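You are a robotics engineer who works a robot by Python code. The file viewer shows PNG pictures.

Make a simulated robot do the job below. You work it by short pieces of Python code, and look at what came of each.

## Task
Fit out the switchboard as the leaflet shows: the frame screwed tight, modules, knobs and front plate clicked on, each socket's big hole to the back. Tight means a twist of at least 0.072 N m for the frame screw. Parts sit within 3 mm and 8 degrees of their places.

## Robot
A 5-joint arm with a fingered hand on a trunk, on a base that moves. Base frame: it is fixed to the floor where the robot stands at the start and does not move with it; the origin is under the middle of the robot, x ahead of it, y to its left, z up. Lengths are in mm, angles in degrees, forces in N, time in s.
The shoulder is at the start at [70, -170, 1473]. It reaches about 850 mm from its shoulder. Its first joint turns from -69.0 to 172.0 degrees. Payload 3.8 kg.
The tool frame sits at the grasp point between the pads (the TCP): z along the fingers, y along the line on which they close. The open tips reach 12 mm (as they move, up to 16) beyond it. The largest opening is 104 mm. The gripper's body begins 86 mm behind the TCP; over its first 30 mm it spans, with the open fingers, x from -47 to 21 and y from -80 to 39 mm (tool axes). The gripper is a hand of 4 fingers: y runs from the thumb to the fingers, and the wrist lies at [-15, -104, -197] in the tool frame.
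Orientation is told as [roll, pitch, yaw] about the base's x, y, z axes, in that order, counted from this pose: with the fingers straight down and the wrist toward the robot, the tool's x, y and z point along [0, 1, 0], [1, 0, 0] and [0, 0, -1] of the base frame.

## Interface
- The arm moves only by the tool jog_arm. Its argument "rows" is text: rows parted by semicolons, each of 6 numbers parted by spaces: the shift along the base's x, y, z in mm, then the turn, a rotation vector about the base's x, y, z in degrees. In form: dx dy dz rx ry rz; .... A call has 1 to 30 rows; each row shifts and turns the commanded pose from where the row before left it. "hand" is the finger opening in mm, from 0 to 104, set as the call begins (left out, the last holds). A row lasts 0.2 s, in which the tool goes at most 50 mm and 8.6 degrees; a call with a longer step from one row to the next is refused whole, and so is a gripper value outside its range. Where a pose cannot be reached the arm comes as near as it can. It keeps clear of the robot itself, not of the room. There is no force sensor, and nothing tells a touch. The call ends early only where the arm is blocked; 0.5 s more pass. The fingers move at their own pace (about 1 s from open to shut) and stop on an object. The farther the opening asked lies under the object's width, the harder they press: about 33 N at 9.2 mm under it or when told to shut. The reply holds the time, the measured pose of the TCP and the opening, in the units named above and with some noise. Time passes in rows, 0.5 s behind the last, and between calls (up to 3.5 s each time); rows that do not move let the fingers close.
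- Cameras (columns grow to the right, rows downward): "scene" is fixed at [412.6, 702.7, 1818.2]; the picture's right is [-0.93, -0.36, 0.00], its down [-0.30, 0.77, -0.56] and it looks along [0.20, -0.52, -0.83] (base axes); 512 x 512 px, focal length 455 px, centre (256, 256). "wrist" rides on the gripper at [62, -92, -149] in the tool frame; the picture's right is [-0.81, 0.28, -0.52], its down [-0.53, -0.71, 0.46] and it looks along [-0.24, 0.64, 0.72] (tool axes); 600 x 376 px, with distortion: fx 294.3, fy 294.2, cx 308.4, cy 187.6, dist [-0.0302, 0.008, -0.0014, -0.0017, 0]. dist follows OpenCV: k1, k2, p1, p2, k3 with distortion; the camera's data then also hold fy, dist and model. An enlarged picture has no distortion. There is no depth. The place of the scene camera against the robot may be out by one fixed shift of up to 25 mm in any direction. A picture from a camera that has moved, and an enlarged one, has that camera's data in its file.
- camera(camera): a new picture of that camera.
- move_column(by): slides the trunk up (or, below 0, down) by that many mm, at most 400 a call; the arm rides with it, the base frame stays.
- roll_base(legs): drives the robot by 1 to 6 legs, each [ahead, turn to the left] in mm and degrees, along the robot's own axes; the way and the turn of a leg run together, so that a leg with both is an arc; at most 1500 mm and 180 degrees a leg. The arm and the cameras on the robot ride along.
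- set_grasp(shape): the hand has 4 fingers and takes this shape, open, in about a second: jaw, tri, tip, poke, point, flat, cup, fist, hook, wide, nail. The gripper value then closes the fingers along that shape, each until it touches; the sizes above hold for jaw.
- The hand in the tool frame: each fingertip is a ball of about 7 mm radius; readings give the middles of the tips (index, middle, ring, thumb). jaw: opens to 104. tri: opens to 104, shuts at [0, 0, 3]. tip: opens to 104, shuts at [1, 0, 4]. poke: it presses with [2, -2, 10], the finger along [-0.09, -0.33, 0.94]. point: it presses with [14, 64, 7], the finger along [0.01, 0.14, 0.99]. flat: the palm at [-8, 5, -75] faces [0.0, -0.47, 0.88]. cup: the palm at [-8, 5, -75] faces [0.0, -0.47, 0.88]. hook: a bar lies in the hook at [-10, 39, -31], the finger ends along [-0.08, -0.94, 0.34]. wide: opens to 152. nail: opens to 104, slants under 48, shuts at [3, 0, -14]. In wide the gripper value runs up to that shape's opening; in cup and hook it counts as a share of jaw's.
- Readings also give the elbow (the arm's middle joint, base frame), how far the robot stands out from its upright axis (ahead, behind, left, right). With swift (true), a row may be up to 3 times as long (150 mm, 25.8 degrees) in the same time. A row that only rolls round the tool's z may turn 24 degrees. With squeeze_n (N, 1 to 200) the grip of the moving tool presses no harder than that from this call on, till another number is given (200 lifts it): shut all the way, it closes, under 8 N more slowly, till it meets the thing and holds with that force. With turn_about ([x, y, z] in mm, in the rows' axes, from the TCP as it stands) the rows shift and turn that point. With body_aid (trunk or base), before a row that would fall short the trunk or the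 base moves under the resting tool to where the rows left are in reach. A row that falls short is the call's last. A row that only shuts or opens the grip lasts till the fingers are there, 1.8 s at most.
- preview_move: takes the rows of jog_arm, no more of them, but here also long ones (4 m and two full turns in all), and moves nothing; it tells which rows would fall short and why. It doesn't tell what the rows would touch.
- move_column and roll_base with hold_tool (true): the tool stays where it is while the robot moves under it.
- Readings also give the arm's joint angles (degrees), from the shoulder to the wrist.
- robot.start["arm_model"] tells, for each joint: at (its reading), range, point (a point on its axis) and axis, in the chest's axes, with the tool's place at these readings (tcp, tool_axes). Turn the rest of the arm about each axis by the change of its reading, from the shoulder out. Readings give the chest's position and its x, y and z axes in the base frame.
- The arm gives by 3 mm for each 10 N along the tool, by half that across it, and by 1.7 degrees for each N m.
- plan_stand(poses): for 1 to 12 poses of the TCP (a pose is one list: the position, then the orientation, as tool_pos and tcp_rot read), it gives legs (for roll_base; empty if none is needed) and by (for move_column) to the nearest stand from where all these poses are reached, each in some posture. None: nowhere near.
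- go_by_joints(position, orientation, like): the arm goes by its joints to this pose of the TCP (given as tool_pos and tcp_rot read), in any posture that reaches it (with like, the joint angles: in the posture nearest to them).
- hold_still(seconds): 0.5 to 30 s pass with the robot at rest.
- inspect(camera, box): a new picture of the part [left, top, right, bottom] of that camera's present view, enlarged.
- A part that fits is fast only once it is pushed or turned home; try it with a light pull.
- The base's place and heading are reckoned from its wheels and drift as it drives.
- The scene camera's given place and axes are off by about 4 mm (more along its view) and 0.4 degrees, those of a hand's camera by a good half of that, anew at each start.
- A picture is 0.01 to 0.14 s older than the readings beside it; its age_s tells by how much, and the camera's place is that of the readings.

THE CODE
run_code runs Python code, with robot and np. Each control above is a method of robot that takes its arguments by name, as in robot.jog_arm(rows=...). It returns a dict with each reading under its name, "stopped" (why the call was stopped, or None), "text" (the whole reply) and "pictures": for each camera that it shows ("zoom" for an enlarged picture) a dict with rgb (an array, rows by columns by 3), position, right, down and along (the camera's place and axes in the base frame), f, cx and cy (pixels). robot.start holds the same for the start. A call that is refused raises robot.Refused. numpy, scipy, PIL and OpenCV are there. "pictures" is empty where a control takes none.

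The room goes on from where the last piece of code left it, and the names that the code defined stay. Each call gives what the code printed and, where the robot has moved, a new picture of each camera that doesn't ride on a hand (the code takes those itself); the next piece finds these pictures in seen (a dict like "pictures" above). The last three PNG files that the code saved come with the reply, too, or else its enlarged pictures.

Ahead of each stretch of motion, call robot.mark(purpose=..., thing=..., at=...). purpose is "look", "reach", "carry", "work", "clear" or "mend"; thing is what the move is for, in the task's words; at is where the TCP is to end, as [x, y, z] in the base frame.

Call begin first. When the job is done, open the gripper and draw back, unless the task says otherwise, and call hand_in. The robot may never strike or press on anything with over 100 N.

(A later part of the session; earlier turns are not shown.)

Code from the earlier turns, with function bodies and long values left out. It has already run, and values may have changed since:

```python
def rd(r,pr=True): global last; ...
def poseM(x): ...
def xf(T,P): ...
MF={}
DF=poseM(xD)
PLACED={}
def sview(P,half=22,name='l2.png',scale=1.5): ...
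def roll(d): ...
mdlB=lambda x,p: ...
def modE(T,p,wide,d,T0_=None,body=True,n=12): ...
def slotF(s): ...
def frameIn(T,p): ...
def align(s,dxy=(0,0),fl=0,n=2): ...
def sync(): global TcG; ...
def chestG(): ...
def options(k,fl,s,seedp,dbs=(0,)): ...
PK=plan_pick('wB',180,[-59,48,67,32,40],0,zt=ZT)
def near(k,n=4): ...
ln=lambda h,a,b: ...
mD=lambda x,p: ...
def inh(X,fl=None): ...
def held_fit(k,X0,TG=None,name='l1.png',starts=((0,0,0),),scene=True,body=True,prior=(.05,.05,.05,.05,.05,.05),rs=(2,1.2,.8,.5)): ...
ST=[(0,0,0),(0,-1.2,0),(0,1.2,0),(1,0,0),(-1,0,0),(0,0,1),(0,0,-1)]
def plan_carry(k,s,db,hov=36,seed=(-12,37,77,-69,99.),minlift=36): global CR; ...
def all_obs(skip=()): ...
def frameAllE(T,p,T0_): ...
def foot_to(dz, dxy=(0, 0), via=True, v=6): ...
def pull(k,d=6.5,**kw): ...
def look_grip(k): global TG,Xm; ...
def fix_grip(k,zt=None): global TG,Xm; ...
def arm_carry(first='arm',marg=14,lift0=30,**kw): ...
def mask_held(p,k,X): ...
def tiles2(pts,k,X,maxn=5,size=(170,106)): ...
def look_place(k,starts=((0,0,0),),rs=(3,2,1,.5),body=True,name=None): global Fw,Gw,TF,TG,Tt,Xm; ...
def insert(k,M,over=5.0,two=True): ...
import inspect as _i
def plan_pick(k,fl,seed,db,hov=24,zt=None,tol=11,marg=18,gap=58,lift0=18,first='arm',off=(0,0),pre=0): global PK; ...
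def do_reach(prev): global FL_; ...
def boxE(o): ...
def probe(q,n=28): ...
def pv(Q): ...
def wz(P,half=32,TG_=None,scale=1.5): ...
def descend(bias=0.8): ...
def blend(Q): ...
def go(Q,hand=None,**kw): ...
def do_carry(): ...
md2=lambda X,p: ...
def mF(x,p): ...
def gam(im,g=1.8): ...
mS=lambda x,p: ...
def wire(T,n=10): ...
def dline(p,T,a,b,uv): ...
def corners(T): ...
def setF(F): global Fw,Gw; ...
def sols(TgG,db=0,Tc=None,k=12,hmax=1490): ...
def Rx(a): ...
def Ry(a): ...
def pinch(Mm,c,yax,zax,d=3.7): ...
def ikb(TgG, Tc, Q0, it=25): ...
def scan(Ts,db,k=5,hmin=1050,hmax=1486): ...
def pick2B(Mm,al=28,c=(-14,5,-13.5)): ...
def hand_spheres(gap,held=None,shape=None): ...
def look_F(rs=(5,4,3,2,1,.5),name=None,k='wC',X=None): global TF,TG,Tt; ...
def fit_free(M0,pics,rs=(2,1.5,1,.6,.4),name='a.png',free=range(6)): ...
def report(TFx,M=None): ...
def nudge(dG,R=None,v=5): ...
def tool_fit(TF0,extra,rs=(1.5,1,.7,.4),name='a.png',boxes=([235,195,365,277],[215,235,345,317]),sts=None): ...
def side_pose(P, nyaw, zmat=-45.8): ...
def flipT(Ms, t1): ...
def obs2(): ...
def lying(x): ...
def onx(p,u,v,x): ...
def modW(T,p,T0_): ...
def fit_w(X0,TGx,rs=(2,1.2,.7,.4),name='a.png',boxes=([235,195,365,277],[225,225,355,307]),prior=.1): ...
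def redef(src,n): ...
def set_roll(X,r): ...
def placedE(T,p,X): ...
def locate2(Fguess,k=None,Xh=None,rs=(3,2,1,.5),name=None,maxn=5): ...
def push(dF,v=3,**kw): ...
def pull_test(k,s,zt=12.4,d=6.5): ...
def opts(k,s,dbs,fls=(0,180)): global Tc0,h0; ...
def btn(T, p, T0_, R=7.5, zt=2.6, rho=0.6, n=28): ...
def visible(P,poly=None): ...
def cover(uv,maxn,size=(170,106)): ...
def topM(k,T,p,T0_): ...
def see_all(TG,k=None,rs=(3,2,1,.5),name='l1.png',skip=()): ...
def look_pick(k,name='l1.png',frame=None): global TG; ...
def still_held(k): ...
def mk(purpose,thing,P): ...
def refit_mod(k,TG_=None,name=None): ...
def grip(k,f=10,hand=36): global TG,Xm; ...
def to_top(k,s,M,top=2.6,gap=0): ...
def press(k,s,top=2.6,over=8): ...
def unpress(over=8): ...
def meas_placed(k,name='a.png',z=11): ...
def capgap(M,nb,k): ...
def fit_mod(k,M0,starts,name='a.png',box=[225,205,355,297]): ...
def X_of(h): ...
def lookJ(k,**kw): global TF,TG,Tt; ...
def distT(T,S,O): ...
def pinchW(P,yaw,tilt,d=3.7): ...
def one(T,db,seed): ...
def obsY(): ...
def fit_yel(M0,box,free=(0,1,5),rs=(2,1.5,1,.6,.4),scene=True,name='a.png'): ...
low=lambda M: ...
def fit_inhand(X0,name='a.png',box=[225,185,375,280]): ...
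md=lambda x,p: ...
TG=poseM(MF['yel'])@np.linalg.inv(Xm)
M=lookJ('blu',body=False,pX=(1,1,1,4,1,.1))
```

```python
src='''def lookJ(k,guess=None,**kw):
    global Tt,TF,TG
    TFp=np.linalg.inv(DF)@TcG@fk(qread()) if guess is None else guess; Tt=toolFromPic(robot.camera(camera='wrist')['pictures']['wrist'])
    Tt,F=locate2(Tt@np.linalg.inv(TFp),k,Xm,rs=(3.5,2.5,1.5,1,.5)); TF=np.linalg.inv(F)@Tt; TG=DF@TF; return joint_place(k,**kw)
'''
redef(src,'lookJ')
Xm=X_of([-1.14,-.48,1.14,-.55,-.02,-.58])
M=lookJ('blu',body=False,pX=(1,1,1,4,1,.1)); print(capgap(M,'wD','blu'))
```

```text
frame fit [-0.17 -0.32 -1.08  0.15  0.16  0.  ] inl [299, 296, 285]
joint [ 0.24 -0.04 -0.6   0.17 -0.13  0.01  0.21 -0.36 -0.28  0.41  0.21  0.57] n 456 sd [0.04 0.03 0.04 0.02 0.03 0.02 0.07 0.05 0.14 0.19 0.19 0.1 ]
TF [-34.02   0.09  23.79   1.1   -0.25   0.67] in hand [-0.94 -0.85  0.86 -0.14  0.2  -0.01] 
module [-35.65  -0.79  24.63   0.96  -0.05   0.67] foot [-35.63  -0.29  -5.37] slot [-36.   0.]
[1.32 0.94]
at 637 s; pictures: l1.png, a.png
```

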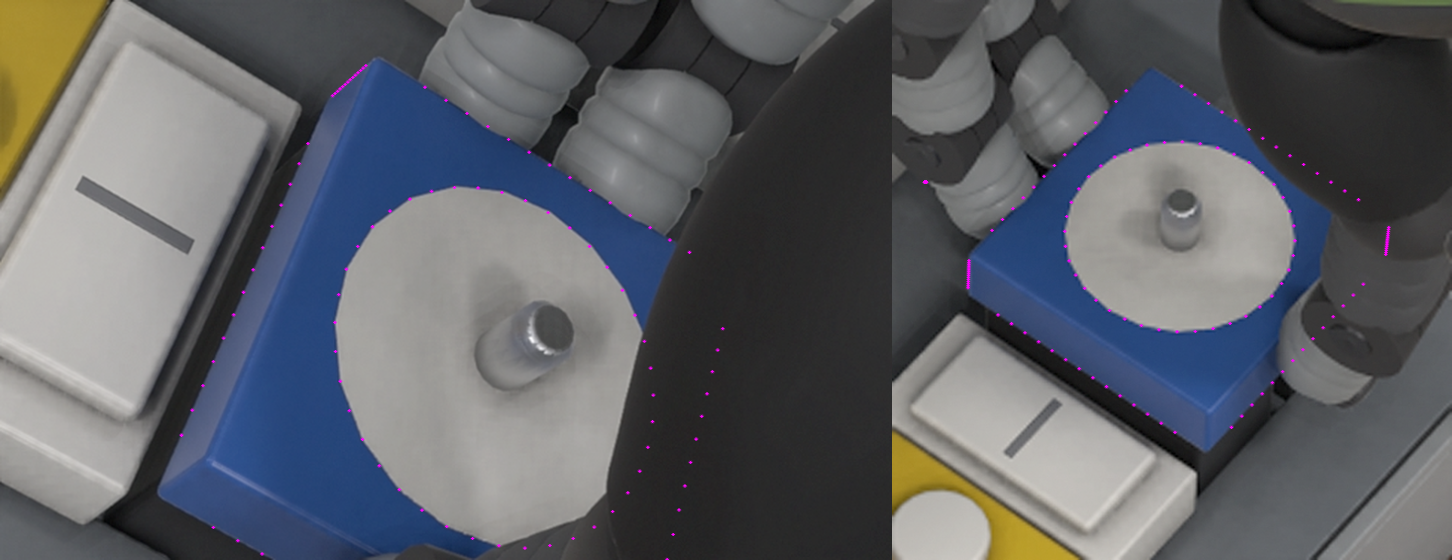

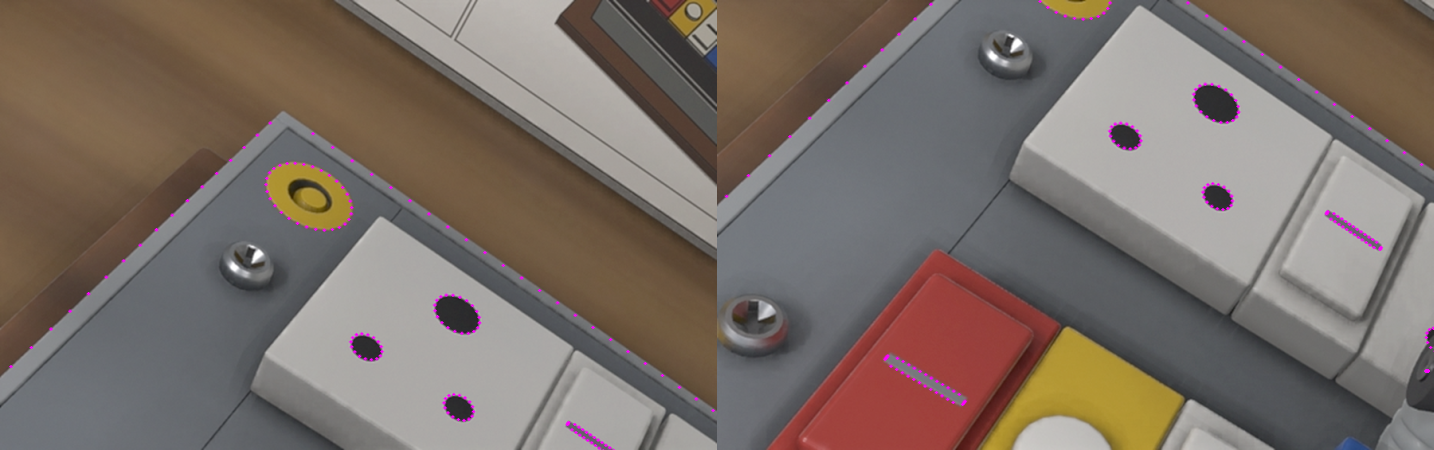

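```python
mk('work','blue dimmer',xf(DF,[-34.3,0,13.5]))
push([-.1,-.3,-10],v=4,squeeze_n=14)
M=lookJ('blu',body=False); print(capgap(M,'wD','blu'),last['fingertips'])
```

```text
t 637.8 tcp [601.6, 126.1, 869.9] [1.1, 0.5, -16.4] gap 38.2 q [ -9.8  36.9 101.7 -93.8  97.6] base [62.5, -95.4, 74.9] chest [66.2, -97.7, 1365.9]  
   cmd [600.39 123.57 868.38   1.12   0.56 -16.39] dq [ 0.23  0.04  0.06 -0.23 -0.23]
frame fit [ 0.5   0.94  0.15  0.08 -0.04  0.13] inl [265, 264, 263]
joint [ 0.03 -0.   -0.02  0.01  0.05  0.01  0.05  0.41  0.96  0.23  0.22 -0.  ] n 411 sd [0.04 0.03 0.05 0.03 0.03 0.02 0.09 0.07 0.16 0.19 0.19 0.14]
TF [-34.35   0.    15.21   1.04   0.44   0.68] in hand [-0.88 -0.43  1.82  0.09  0.42 -0.01] 
module [-35.91  -0.48  17.03   1.12   0.86   0.68] foot [-36.37   0.1  -12.96] slot [-36.   0.]
[0.98 0.59] [[9.3, 26.0, 3.3], [-7.5, 26.0, 4.0], [-25.9, -4.8, -64.1], [0.3, -27.2, 3.1]]
at 638 s; pictures: scene, l1.png, a.png
```

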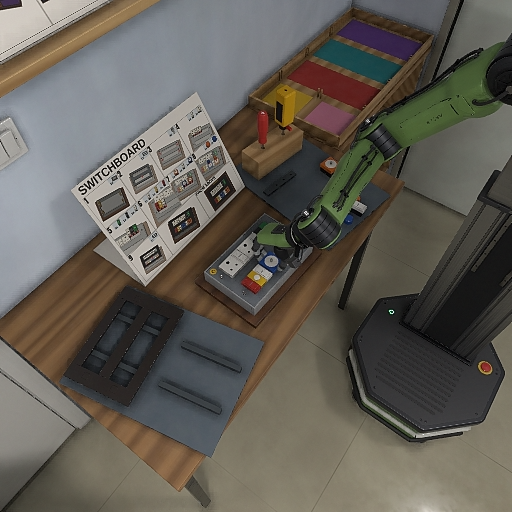

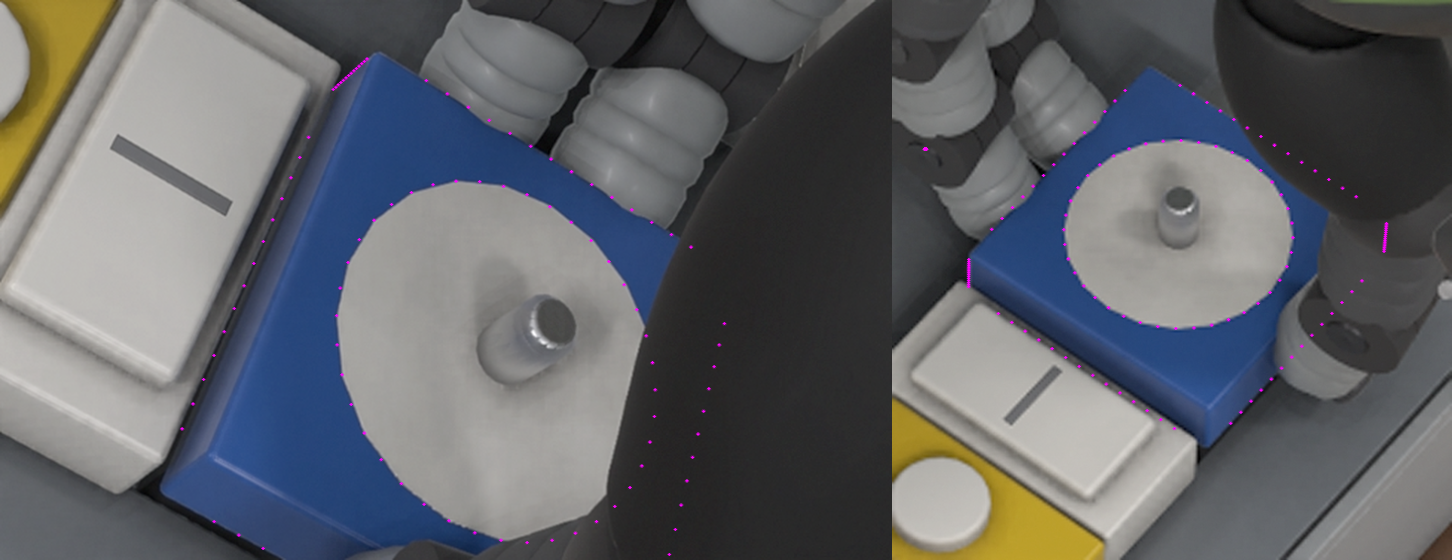

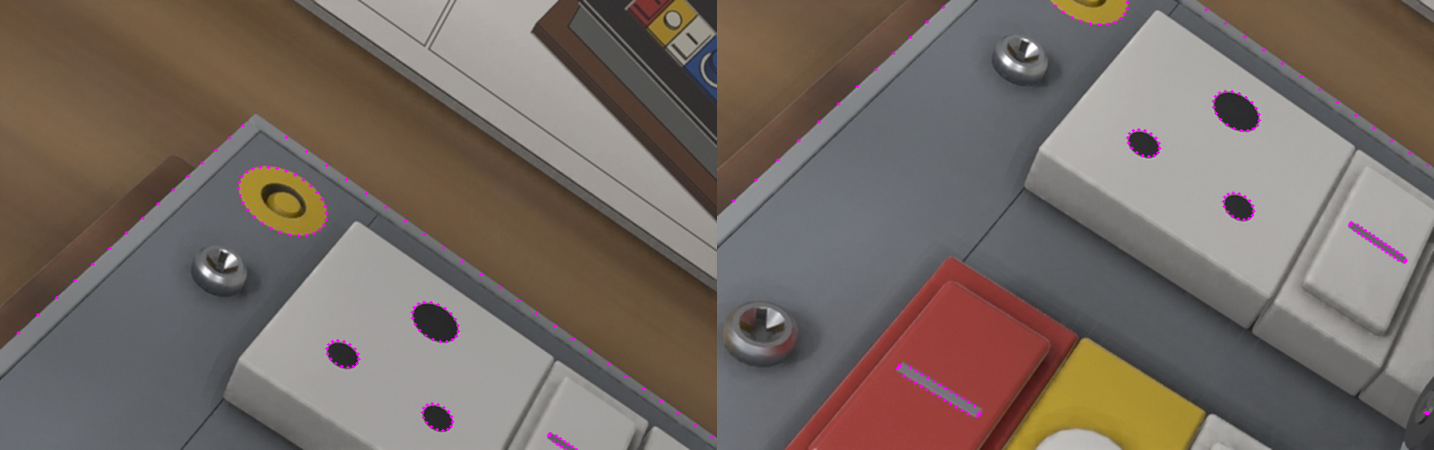

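```python
Mc=to_top('blu','F4',M,top=0,gap=18)
```

```text
t 640.0 tcp [599.6, 123.5, 882.8] [0.0, -0.3, -16.9] gap 53.0 q [ -9.2  37.5 103.7 -97.5  97.2] base [62.5, -95.4, 74.9] chest [66.7, -97.4, 1365.9]  
   cmd [599.96 124.87 885.35  -0.03  -0.3  -17.01] dq [-0.25  0.   -0.19  0.55  0.13]
t 641.3 tcp [599.7, 123.0, 882.7] [0.0, -0.4, -16.9] gap 19.6 q [ -9.2  37.5 103.7 -97.5  97.2] base [62.5, -95.4, 74.9] chest [66.7, -97.4, 1365.9]  
frame fit [ 0.11  1.26 -0.82 -0.01 -0.02 -0.  ] inl [432, 430, 395]
TF [-34.69  -0.9   28.91   0.05  -0.32   0.18]
[[8.1, 12.6, 3.3], [-9.1, 13.5, 1.8], [-25.0, -7.1, -58.5], [0.7, -11.8, 1.0]]
blu 157 [-35.89  -0.47  16.85   1.18   0.79   0.48]
at 641 s; pictures: scene, a.png
```

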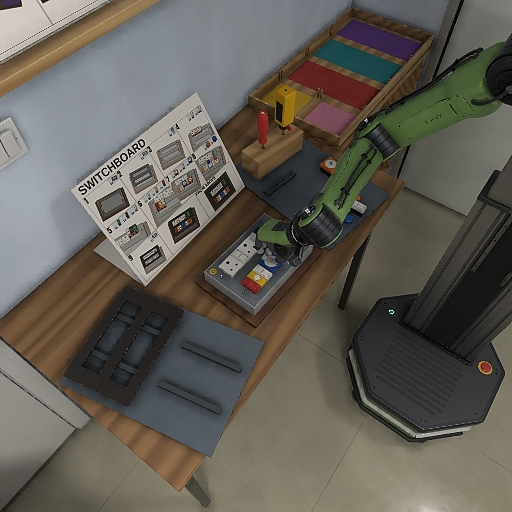

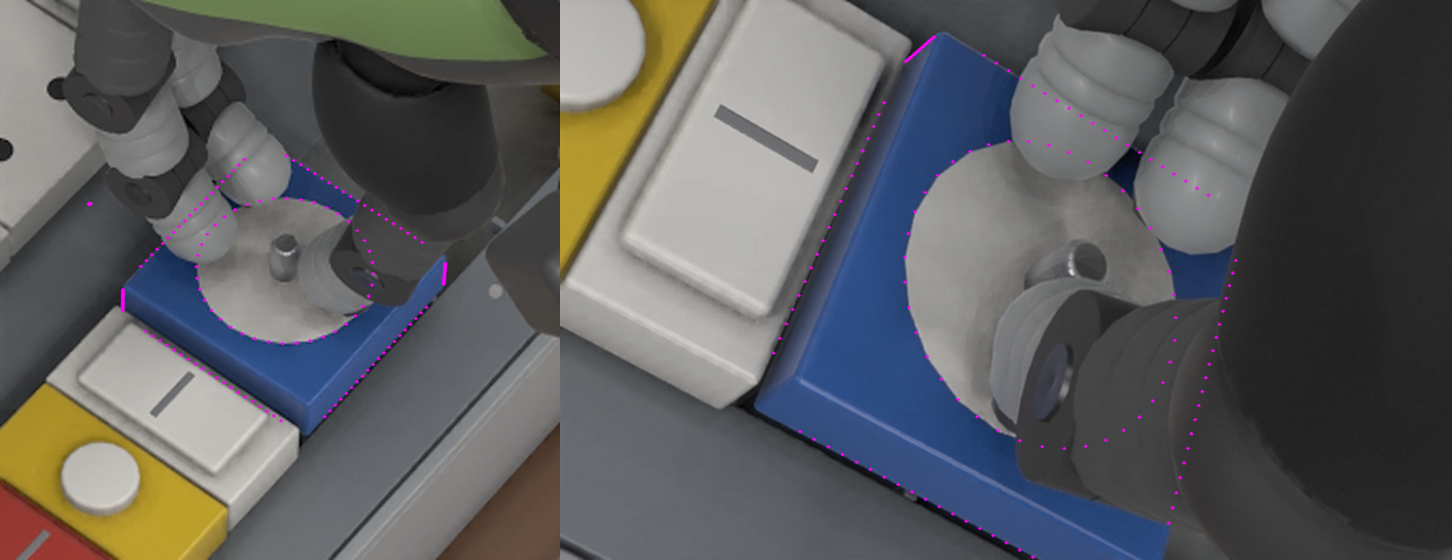

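```python
redef(_i.getsource(press).replace("tp=np.array(last['fingertips'])[[0,3]]","tp=np.array(last['fingertips'])[[0,1,3,3] if last['shape']=='tri' else [0,3]]"),'press')
mk('work','blue dimmer',xf(DF,[-36,0,19]))
Mp=press('blu','F4',top=-1.2,over=7)
```

```text
t 642.9 tcp [598.6, 124.3, 876.7] [0.6, 0.3, -16.6] gap 18.4 q [ -9.2  36.9 102.4 -95.7  97.2] base [62.5, -95.3, 74.9] chest [64.1, -97.0, 1365.7]  
   cmd [597.2  123.69 868.77   0.23   0.68 -16.82] dq [ 0.25  0.37  1.01 -0.95 -0.04]
frame fit [-0.41  1.62 -0.49  0.13  0.05 -0.01] inl [342, 337, 337, 336, 336, 248, 173]
TF [-36.11  -0.04  21.79   0.45   0.14   0.44]
[[7.2, 15.1, 3.5], [-9.3, 15.9, 3.9], [-24.7, -6.9, -54.8], [0.7, -16.7, 2.7]]
blu 138 [-36.67   0.32  11.66   0.55   0.42   0.1 ]
at 643 s; pictures: scene, a.png
```

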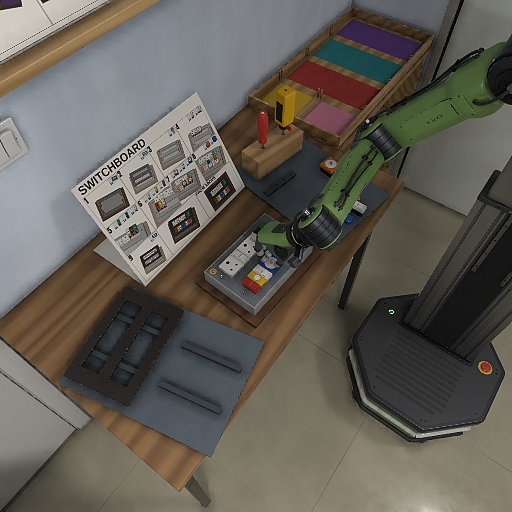

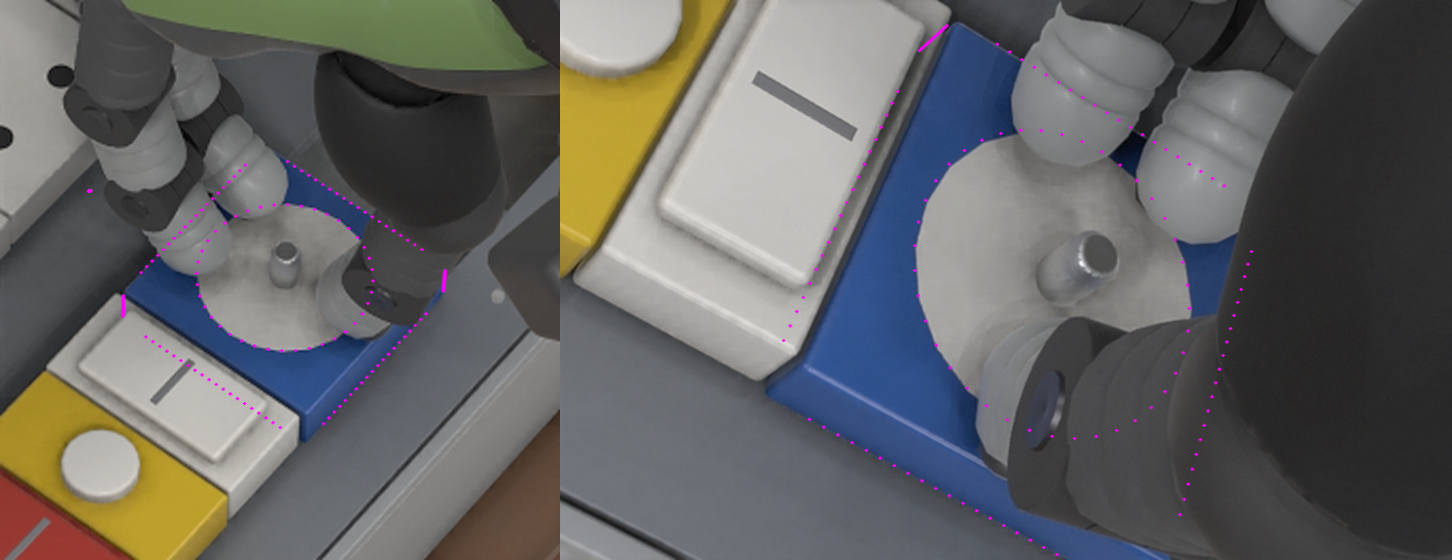

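```python
unpress(7)
Mp=pull_test('blu','F4')
```

```text
t 644.0 tcp [597.6, 126.1, 878.1] [0.2, 0.5, -17.0] gap 18.4 q [ -9.   36.9 102.9 -96.7  97.2] base [62.5, -95.4, 74.9] chest [66.0, -97.7, 1365.3]  
   cmd [598.52 127.86 884.52   0.41  -0.05 -16.72] dq [-0.25 -0.41 -0.94  0.91  0.23]
frame fit [ 0.87 -1.48  0.82  0.    0.06 -0.06] inl [355, 351, 338]
TF [-37.22   0.08  23.12   0.2    0.25   0.04]
t 646.1 tcp [601.2, 125.5, 868.0] [0.0, 1.0, -17.0] gap 51.1 q [ -8.8  36.3 100.8 -94.9  96.8] base [62.5, -95.4, 74.9] chest [66.0, -97.7, 1365.4]  
   cmd [599.48 124.52 867.07   0.14   0.85 -16.97] dq [ 0.14 -0.07 -0.04 -0.19 -0.22]
frame fit [-0.55 -0.32 -0.27  0.07  0.07 -0.04] inl [335, 329, 328]
TF [-34.91  -0.28  13.    -0.14   0.72   0.09]
t 647.4 tcp [600.9, 125.0, 868.2] [0.0, 0.9, -17.0] gap 40.4 q [ -8.9  36.4 100.9 -94.9  96.9] base [62.5, -95.4, 74.9] chest [65.7, -97.7, 1365.4]  
[[7.8, 26.8, 4.2], [-9.7, 27.6, 4.7], [-24.8, -7.3, -60.8], [0.0, -29.2, 2.5]]
t 648.5 tcp [599.9, 124.3, 874.5] [-0.1, 0.5, -17.0] gap 36.0 q [ -8.8  36.7 101.9 -96.2  96.9] base [62.5, -95.4, 74.9] chest [65.9, -97.8, 1365.4]  
   cmd [599.44 124.27 874.13  -0.04   0.39 -16.98] dq [ 0.11 -0.11 -0.11 -0.09 -0.05]
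[[8.0, 24.1, 4.2], [-9.0, 23.4, 2.7], [-24.4, -6.3, -62.7], [1.7, -23.0, 2.3]]
frame fit [-0.16 -0.49  0.35 -0.06 -0.01  0.  ] inl [340, 330, 329]
TF [-35.23  -0.31  19.52  -0.14   0.3    0.02]
blu 129 [-36.53   0.02  11.23   0.58  -0.32   0.19]
at 649 s; pictures: scene, a.png
```

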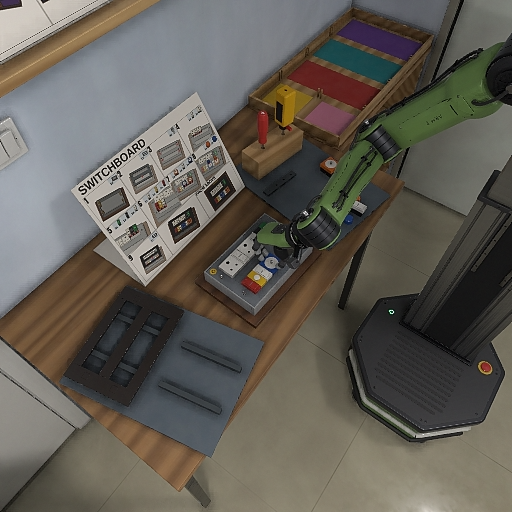

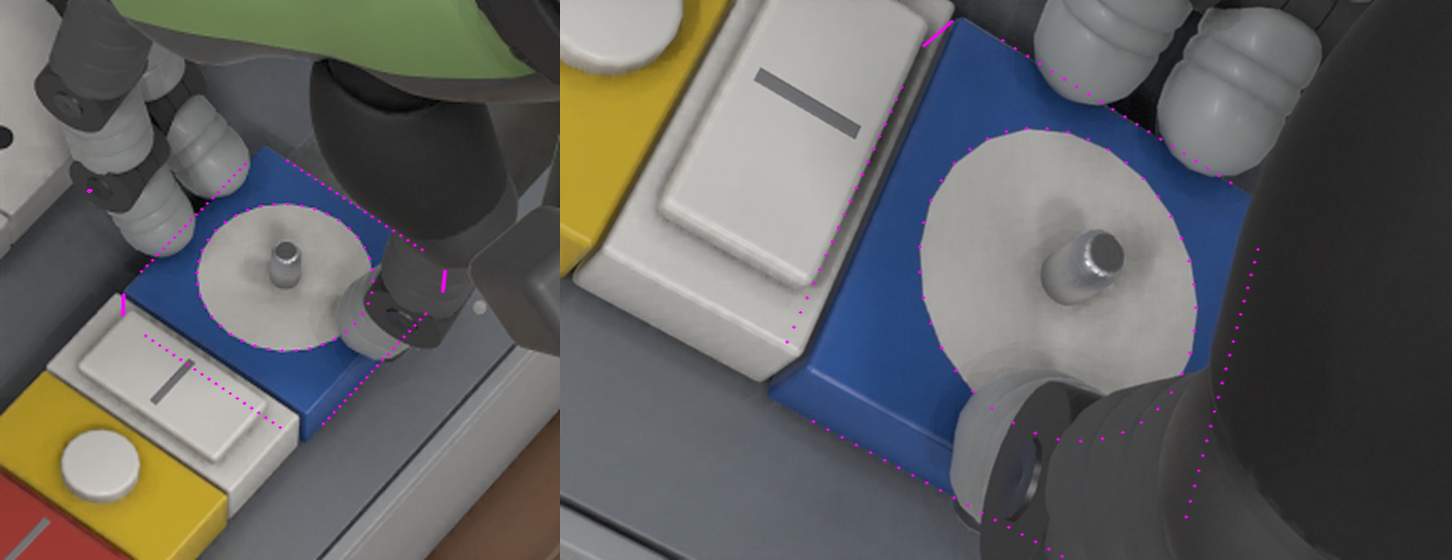

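```python
PLACED['blu']=slotF('F4'); frameAllE.c.clear()
opts('wA','F5',[-220,-200,-180,-160,-60,-40,-20],fls=(0,))
_s=last['shape']; last['shape']='tip'
try: plan_pick('wA',0,[-36,43,133,-105,114],-185,first='arm',marg=22,hov=38,zt=-14.5,pre=45,gap=58)
finally: last['shape']=_s
```

```text
-220 [ -27   40  131 -110  107] h1275 m5 | -
-200 [ -31   41  132 -107  111] h1282 m7 | -
-180 [ -36   43  133 -105  114] h1286 m9 | -
-160 [ -41   45  135 -103  118] h1287 m9 | -
-60 - | [  -3   37  103 -102   94] h1324 m13
-40 - | [ -8  37 103 -98  96] h1344 m16
-20 - | [-12  37 104 -96  99] h1360 m19
[ -9.  37. 102. -96.  97.] [-42.  -3.  64.] [-0.2  0.4 -3.1]
[-12.  38. 106. -98.  99.] [-50. -17.  73.] [-0.  -0.3 -3.1]
[ -15.   38.  111. -101.  101.] [-58. -31.  82.] [ 0.1 -0.9 -2.9]
[ -18.   39.  116. -103.  103.] [-67. -46.  92.] [ 0.2 -1.4 -2.8]
[ -21.   41.  120. -105.  105.] [-76. -62. 102.] [ 0.3 -1.9 -2.5]
[ -24.   42.  125. -107.  107.] [-86. -78. 112.] [ 0.3 -2.3 -2.2]
[ -27.   43.  130. -109.  109.] [-96. -95. 123.] [ 0.4 -2.6 -1.8]
[ -31.   44.  134. -111.  112.] [-106. -112.  134.] [ 0.3 -2.8 -1.5]
[ -34.   45.  139. -113.  114.] [-116. -130.  146.] [ 0.2 -3.  -1.3]
[ -34.   45.  139. -113.  114.] [-116. -130.  146.] [ 0.2 -3.  -1.3]
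{}
roll {}
down {'wA': 10}
pre 45 post -139.6 ideal -94.6 pick [ -35.   42.  133. -106.  113.] hover [ -34.   45.  139. -113.  114.] [-118.58 -315.13    7.07    0.23   -2.98   -1.26] grasp [-117.64 -315.29  -30.37    0.     -0.02   -1.32]
at 649 s; pictures: none, as the robot has not moved
```

```python
_s=last['shape']; last['shape']='tip'
try: plan_pick('wA',0,[-36,43,133,-105,114],-178,first='arm',marg=22,hov=33,zt=-14.5,pre=45,gap=58)
finally: last['shape']=_s
do_reach2('blue dimmer','tip')
meas_placed('blu'); look_pick('wA'); print(last['fingertips'])
```

```text
[ -9.  37. 102. -96.  97.] [-42.  -3.  64.] [-0.2  0.4 -3.1]
[-12.  38. 107. -98.  99.] [-50. -18.  73.] [-0.  -0.3 -3. ]
[ -15.   39.  111. -100.  101.] [-59. -33.  81.] [ 0.2 -0.9 -2.7]
[ -18.   40.  116. -102.  103.] [-67. -49.  90.] [ 0.3 -1.4 -2.5]
[ -22.   41.  121. -104.  105.] [-77. -65.  99.] [ 0.3 -1.9 -2.2]
[ -25.   42.  125. -106.  108.] [-86. -83. 109.] [ 0.4 -2.2 -1.9]
[ -29.   43.  130. -108.  110.] [ -96. -100.  119.] [ 0.4 -2.4 -1.5]
[ -33.   44.  134. -110.  113.] [-106. -119.  129.] [ 0.4 -2.6 -1.3]
[ -36.   46.  139. -111.  116.] [-116. -137.  140.] [ 0.3 -2.6 -1.2]
[ -36.   46.  139. -111.  116.] [-116. -137.  140.] [ 0.3 -2.6 -1.2]
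{}
roll {}
down {'wA': 7}
pre 45 post -138.5 ideal -93.5 pick [ -37.   43.  133. -105.  114.] hover [ -36.   46.  139. -111.  116.] [-118.46 -315.18    2.13    0.28   -2.62   -1.23] grasp [-117.64 -315.29  -30.37    0.     -0.02   -1.32]
t 649.6 tcp [600.2, 124.9, 873.1] [-0.1, 0.6, -17.1] gap 53.2 q [ -8.9  36.7 101.9 -96.1  96.9] base [62.5, -95.4, 74.9] chest [66.0, -97.8, 1365.4]  
t 650.8 tcp [601.7, 125.3, 918.4] [-0.1, 0.6, -17.1] gap 53.6 q [ -8.8  36.7 101.9 -96.1  96.9] base [62.5, -95.4, 74.9] chest [66.3, -96.5, 1411.0]  
t 651.7 tcp [601.5, 125.2, 918.8] [-0.1, 0.5, -17.1] gap 96.7 q [ -8.8  36.7 101.9 -96.2  96.9] base [62.5, -95.4, 74.9] chest [66.0, -96.6, 1411.0]  
t 653.8 tcp [497.3, 10.9, 995.2] [0.7, -2.5, -15.3] gap 58.0 q [ -37.1   46.2  139.  -111.   116.6] base [62.5, -95.3, 74.9] chest [65.9, -96.8, 1411.0]  
   cmd [495.39  13.45 995.22   0.37  -2.5  -15.24] dq [-0.64  0.45  0.15  0.47  0.95]
t 655.7 tcp [450.9, -161.8, 995.7] [0.6, -2.6, -15.5] gap 57.8 q [ -37.    46.1  139.  -111.2  116.3] base [20.1, -272.6, 74.5] chest [19.2, -271.2, 1411.4]  
t 657.6 tcp [450.6, -162.4, 856.9] [0.5, -2.6, -15.5] gap 57.8 q [ -37.    46.2  139.1 -111.4  116.4] base [20.1, -272.5, 74.5] chest [20.7, -269.2, 1272.7]  
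fit [-36.42  -0.14  11.     0.     0.     0.09] n 137 inl 137 rms 0.069 sd [0.02 0.02 0.1 ]
['wA'] fit [-0.25 -1.54  1.01 -0.03 -0.01 -0.17] [141, 141, 141]
read [-116.32 -316.83    1.84    0.47   -2.91   -1.43] 
seen [-116.08 -315.28    0.84    0.5    -2.89   -1.26] 
goal [-117.63 -315.29  -30.36    0.      0.     -1.32]
[[-0.4, 35.6, 3.6], [-8.9, -3.6, -46.8], [-25.6, -6.4, -55.1], [-0.6, -36.6, 3.1]]
at 658 s; pictures: scene, a.png, l1.png
```

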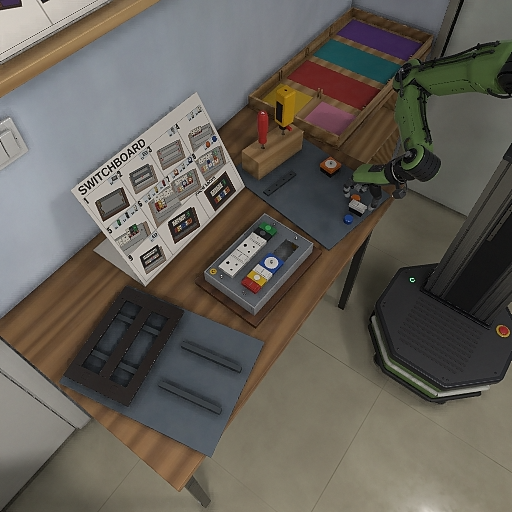

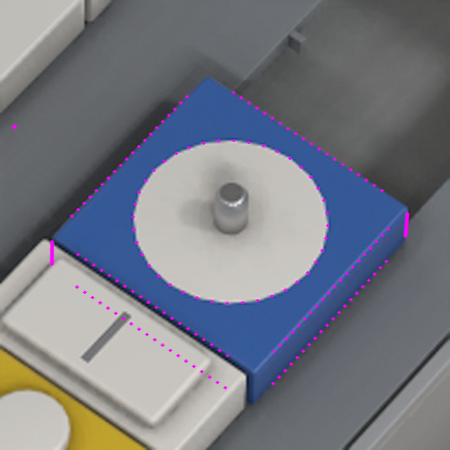

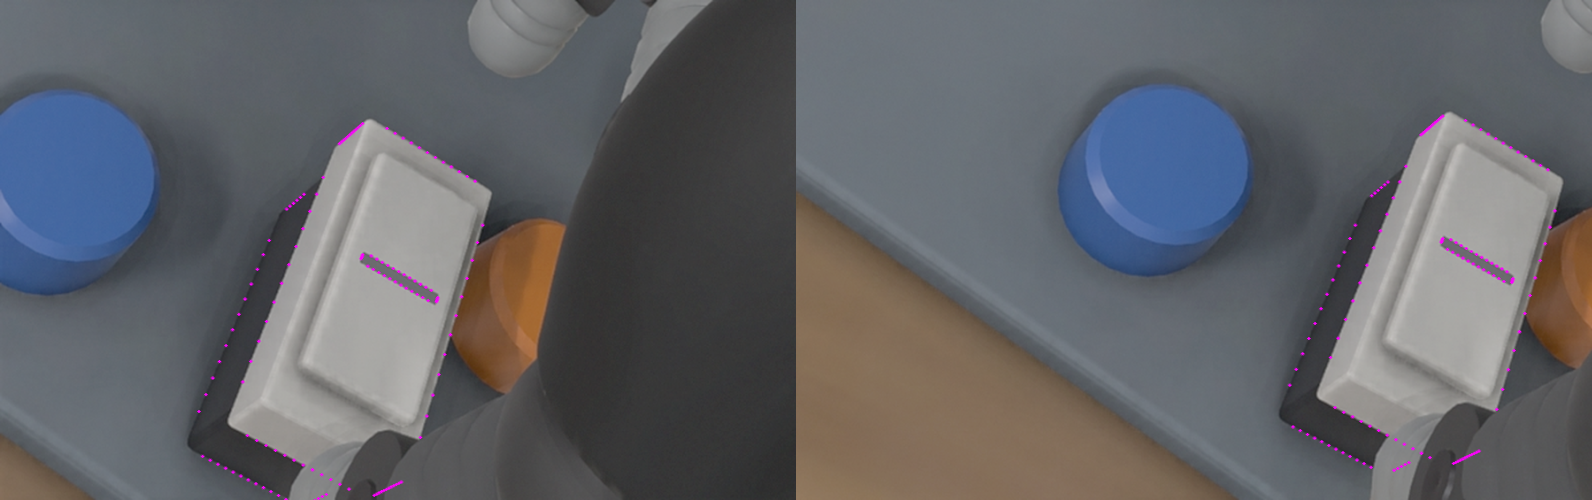

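```python
print({j:round(v,1) for j,v in distT(PK['Tp'],hand_spheres(58),all_obs()).items() if v<25})
descend(-0.3)
look_pick('wA',name=None); X=np.linalg.inv(TG)@poseM(MF['wA'])
redef(_i.getsource(held_fit).replace("ps=[mask_poly(tz([235,195,365,277],None,1.5),HP),mask_poly(tz([225,225,355,307],None,1.5),HP)]","ps=[mask_poly(tz(HB[0],None,1.5),HP),mask_poly(tz(HB[1],None,1.5),HP)]"),'held_fit')
redef(_i.getsource(joint_place).replace("tz([235,195,365,277]","tz(HB[0]").replace("tz([225,225,355,307]","tz(HB[1]"),'joint_place')
HB0=[[235,195,365,277],[225,225,355,307]]; HB=[[240,182,370,264],[232,212,362,294]]
Xm=held_fit('wA',X,TG,starts=ST,scene=False,prior=(.05,.05,.3,3,3,.05),rs=(1.5,1,.6,.4)); print(inh(X),inh(Xm))
```

```text
{'table': 3.2, 'wA': 3.8, 'ko': 14.6}
end [-117.67 -315.28  -30.09    0.02   -0.12   -1.31]
t 658.9 tcp [448.5, -162.1, 825.5] [0.0, 0.3, -15.5] gap 57.8 q [ -36.9   43.   134.  -105.5  114.5] base [20.1, -272.5, 74.5] chest [21.3, -269.3, 1272.1]  
   cmd [ 449.9  -161.72  826.28    0.04    0.06  -15.59] dq [ 0.05 -0.13  0.03 -0.   -0.18]
['wA'] fit [-0.86 -1.75  1.2   0.02 -0.02 -0.25] [84, 68, 68]
read [-119.43 -317.34  -27.47    0.05   -0.05   -1.5 ] 
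seen [-118.59 -315.6   -28.68    0.03   -0.02   -1.25] 
goal [-117.63 -315.29  -30.36    0.      0.     -1.32]
n 83 sd [0.15 0.09 0.23 0.04 0.04 0.13]
[ 0.96  0.34 12.81 -0.03  0.02 -0.07] [ 1.    0.28 12.73 -0.03  0.02 -0.1 ]
at 659 s; pictures: scene, l1.png
```

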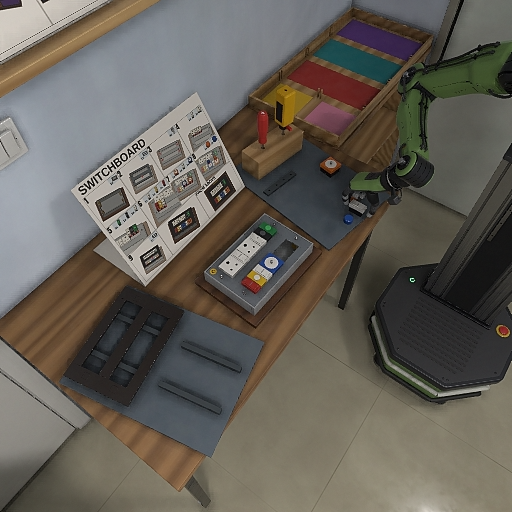

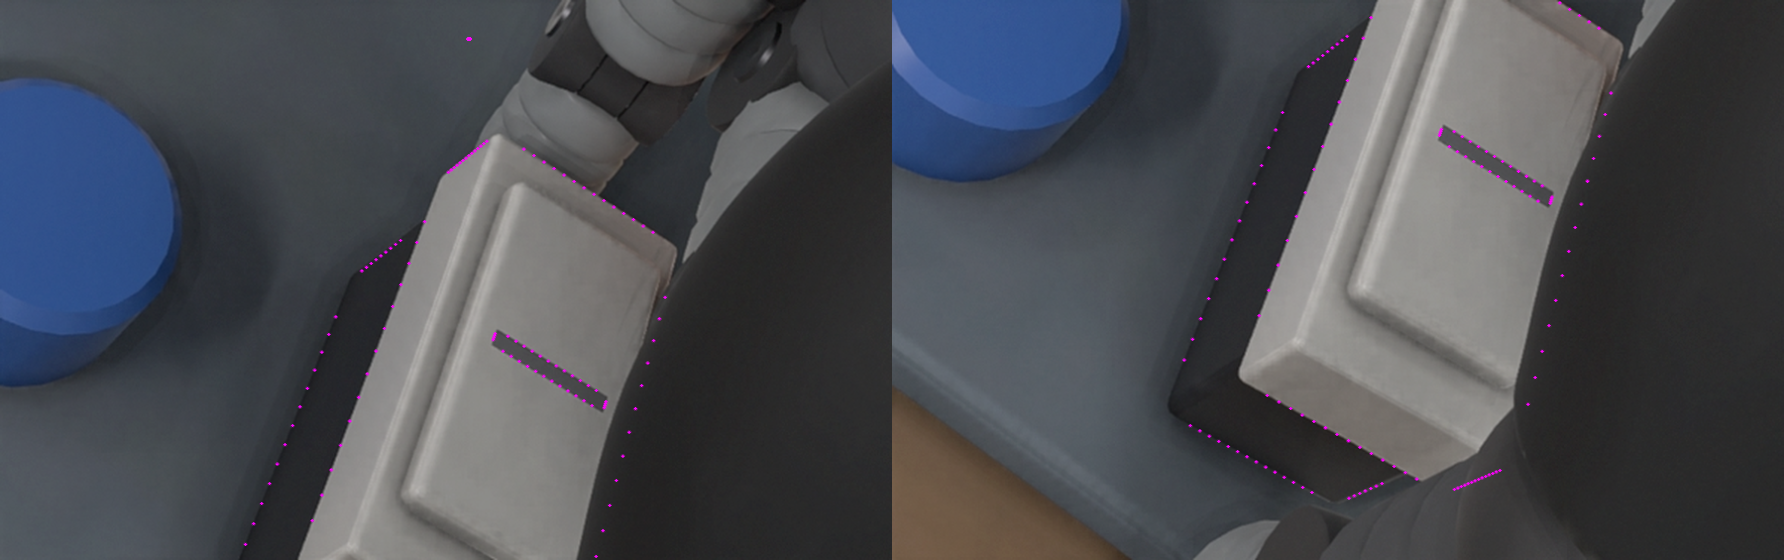

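```python
grip2('wA',zin=14.0,f=5,hand=22)
p=sview(xf(TG,[0,0,-5]),half=18,name='a.png',scale=2)
plan_carry('wA','F5',150,hov=42,minlift=46,seed=(-11,38,102,-94,99.))
arm_carry('arm',marg=20,lift0=46)
```

```text
t 660.0 tcp [450.5, -160.9, 824.7] [0.0, 0.2, -15.5] gap 37.9 q [ -36.9   43.1  133.7 -105.2  114.6] base [20.1, -272.5, 74.5] chest [21.3, -269.2, 1272.1]  
   cmd [ 450.15 -161.43  824.76   -0.      0.16  -15.52] dq [ 0.    0.08  0.03 -0.02  0.09]
[[-0.4, 23.2, 3.2], [-8.7, -4.1, -50.2], [-25.1, -7.2, -58.8], [-0.1, -27.8, 2.7]]
n 71 sd [0.23 0.14 0.35 0.31 0.12 0.15]
in hand [-1.17 -0.06 15.16  0.1   0.02  0.55] [-119.47 -315.37  -14.79    0.13   -0.     -0.7 ]
lift 90.8 then 0 h place 1342 [ -10.   38.  106. -101.   98.] [-43.01 -36.7   37.64  -0.24  -1.31  -3.73]
[ -37.   43.  134. -105.  115.] [-118. -315.   61.] [ 0.  -0.  -1.2]
[ -33.   43.  131. -105.  112.] [-108. -298.   58.] [ 0.1 -0.7 -1.2]
[ -30.   42.  128. -105.  110.] [ -99. -282.   54.] [ 0.2 -1.1 -1.3]
[ -27.   41.  124. -104.  108.] [ -90. -265.   51.] [ 0.2 -1.5 -1.6]
[ -23.   41.  121. -104.  106.] [ -80. -248.   48.] [ 0.2 -1.7 -2. ]
[ -20.   40.  117. -103.  104.] [ -71. -232.   45.] [ 0.2 -1.8 -2.5]
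[ -16.   39.  114. -102.  102.] [ -62. -216.   43.] [ 0.1 -1.7 -3. ]
[ -13.   39.  110. -102.  100.] [ -54. -201.   40.] [-0.  -1.5 -3.4]
[ -10.   38.  106. -101.   98.] [ -45. -187.   38.] [-0.2 -1.3 -3.7]
[ -10.   38.  106. -101.   98.] [ -45. -187.   38.] [-0.2 -1.3 -3.7]
{}
roll {'box': 17, 'psA': 23, 'pwC': 19, 'pblk': 19, 'pgrn': 18, 'pblu': 5}
at 660 s; pictures: scene, l1.png, a.png
```

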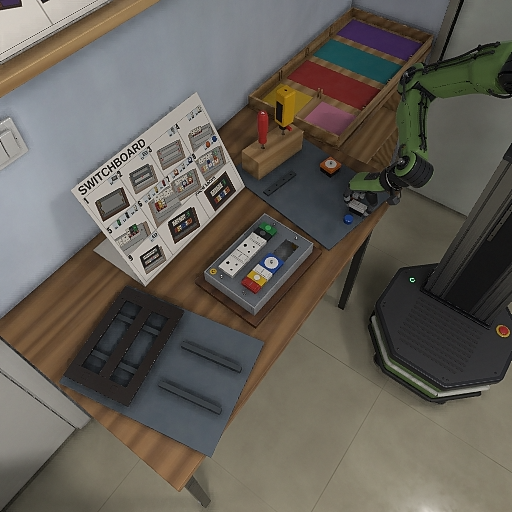

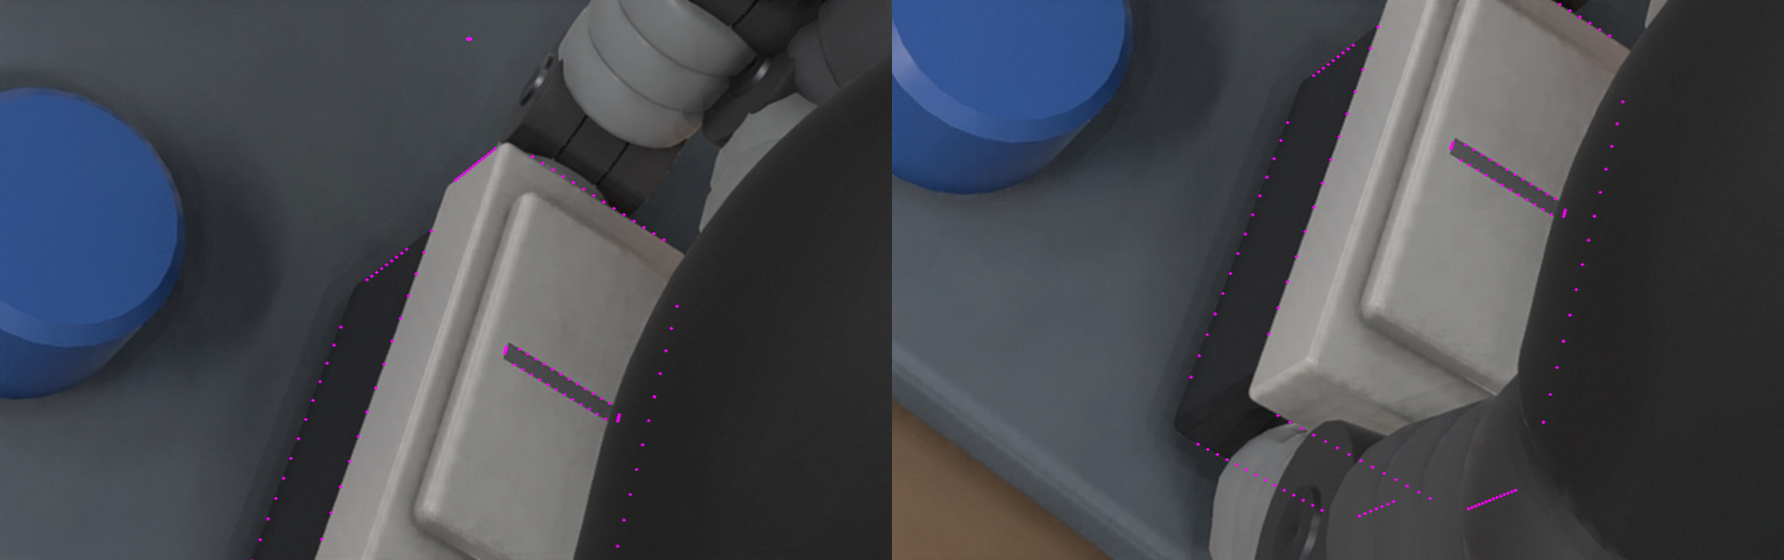

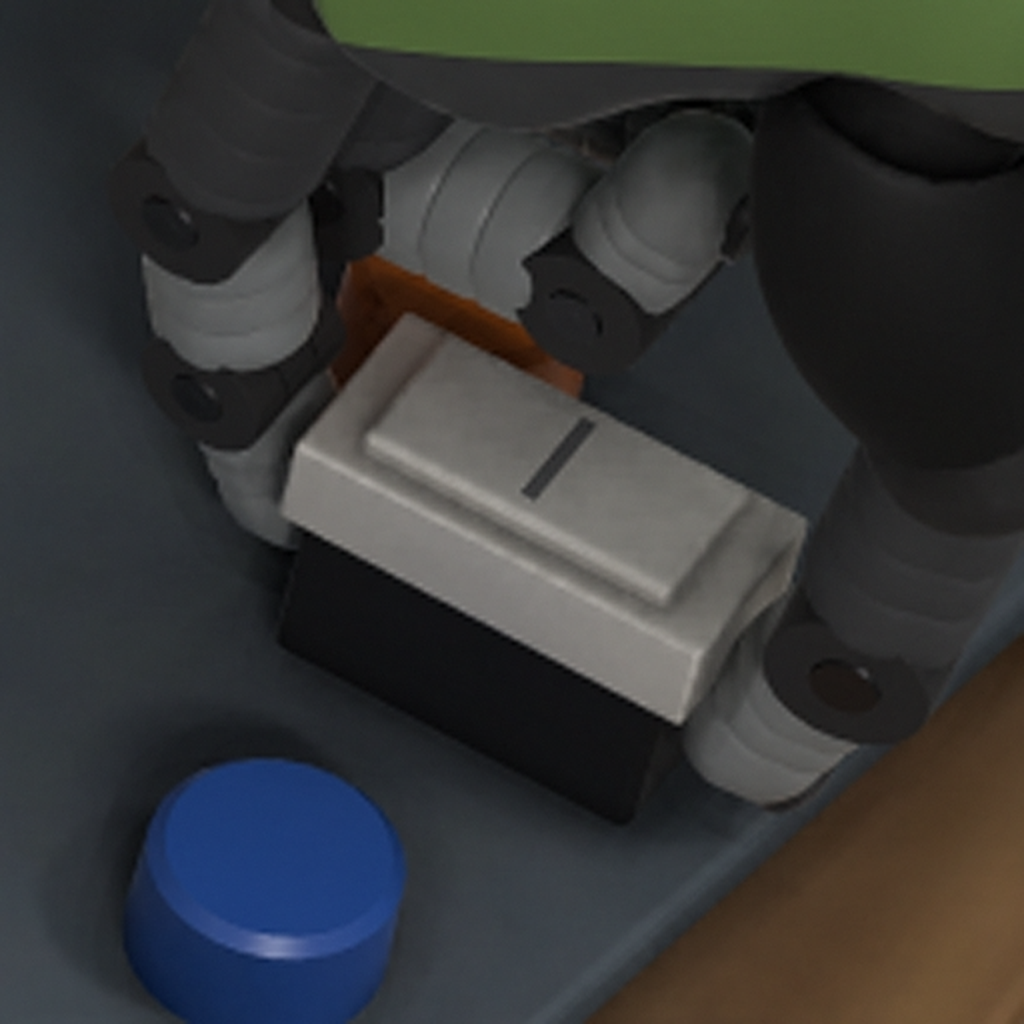

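```python
do_carry(); M=look_arrive('wA'); print(last['fingertips'])
```

```text
t 661.6 tcp [450.5, -161.4, 914.7] [0.1, 0.0, -15.4] gap 37.9 q [ -36.9   43.3  134.  -105.5  114.7] base [20.1, -272.5, 74.5] chest [21.8, -267.6, 1361.8]  
n 69 sd [0.37 0.23 0.57 0.23 0.42 0.2 ]
held [ 0.21  0.13  0.7   0.09  0.39 -0.1 ]
t 663.8 tcp [550.1, -54.5, 890.7] [-0.4, -1.2, -17.9] gap 36.9 q [  -9.9   38.3  106.5 -100.8   98.2] base [20.1, -272.5, 74.5] chest [21.5, -267.6, 1361.9]  
   cmd [552.65 -52.87 891.72  -0.22  -1.19 -18.02] dq [-0.1  -0.04  0.06 -0.09 -0.02]
n 86 sd [0.24 0.15 0.35 0.11 0.16 0.1 ]
held [ 0.18 -1.45  2.76  3.81  1.42 -0.3 ]
Traceback (most recent call last):
  File "code454", line 1, in <module>
    do_carry(); M=look_arrive('wA'); print(last['fingertips'])
    ~~~~~~~~^^
  File "code323", line 3, in still_held
    if np.abs(d[:3]).max()>2.5 or np.abs(d[3:]).max()>4: raise RuntimeError('shifted in hand')
                                                         ^^^^^^^^^^^^^^^^^^^^^^^^^^^^^^^^^^^^^
RuntimeError: shifted in hand
at 664 s; pictures: scene, 3381_zoom.png, 3385_zoom.png, 3386_zoom.png
```

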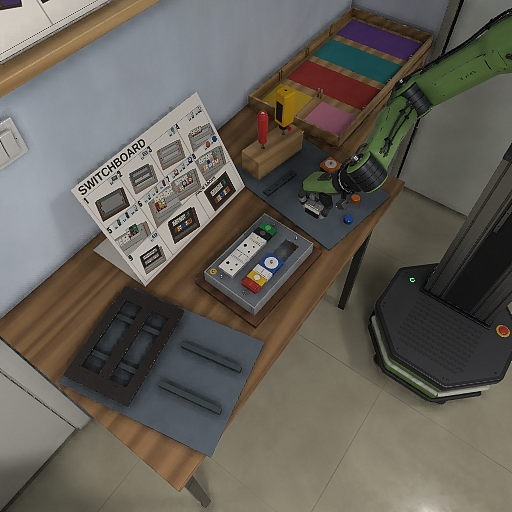

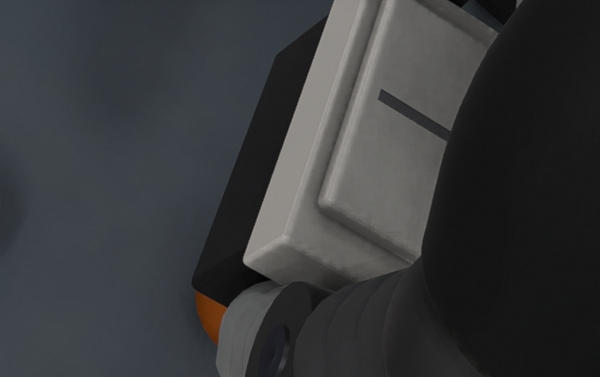

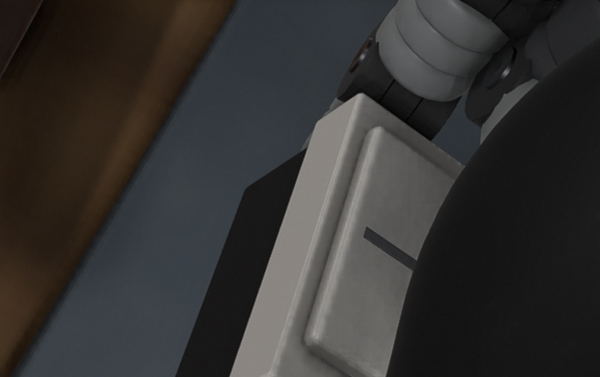

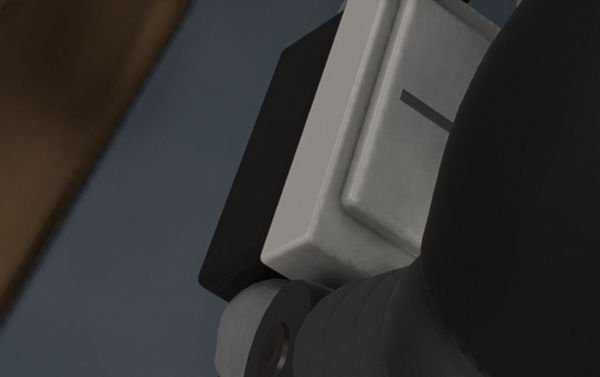

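```python
Xm=held_fit('wA',Xm@poseM([0.18,-1.45,2.76,3.81,1.42,-0.3]),None,scene=False,prior=(.1,.1,.2,.1,.1,.1),rs=(1.2,.8,.6,.4),name=None); print(inh(Xm))
roll(CR['db']); rd(robot.hold_still(seconds=0.5),False)
M=look_arrive('wA'); print(last['fingertips'])
```

```text
n 87 sd [0.23 0.15 0.31 0.1  0.16 0.1 ]
[-0.93 -1.56 17.84  3.94  1.46  0.25]
t 665.5 tcp [593.1, 91.9, 889.6] [-0.4, -1.2, -18.2] gap 36.9 q [  -9.8   38.3  106.4 -100.7   98.2] base [59.0, -124.3, 74.6] chest [62.1, -119.8, 1361.3]  
n 74 sd [0.17 0.11 0.23 0.1  0.16 0.11]
frame fit [ 1.8  -0.13 -0.68 -0.05 -0.01  0.02] inl [484, 467, 455]
joint [ 0.17  0.02 -0.04  0.03  0.12 -0.03  0.33 -0.2  -0.5   0.02  0.15 -0.01] n 700 sd [0.05 0.03 0.04 0.02 0.02 0.01 0.1  0.08 0.15 0.09 0.12 0.1 ]
TF [-32.1  -33.1   35.75  -0.28  -1.08  -1.14] in hand [-0.58 -1.69 17.27  3.94  1.66  0.05] 
module [-33.74 -34.67  53.     3.66   0.58  -1.1 ] foot [-34.01 -32.75  23.07] slot [-36.   -33.75]
[[-0.4, 23.2, 3.2], [-9.0, -3.0, -57.7], [-24.8, -4.4, -64.1], [-0.2, -26.7, 3.2]]
at 666 s; pictures: scene, l1.png, a.png
```

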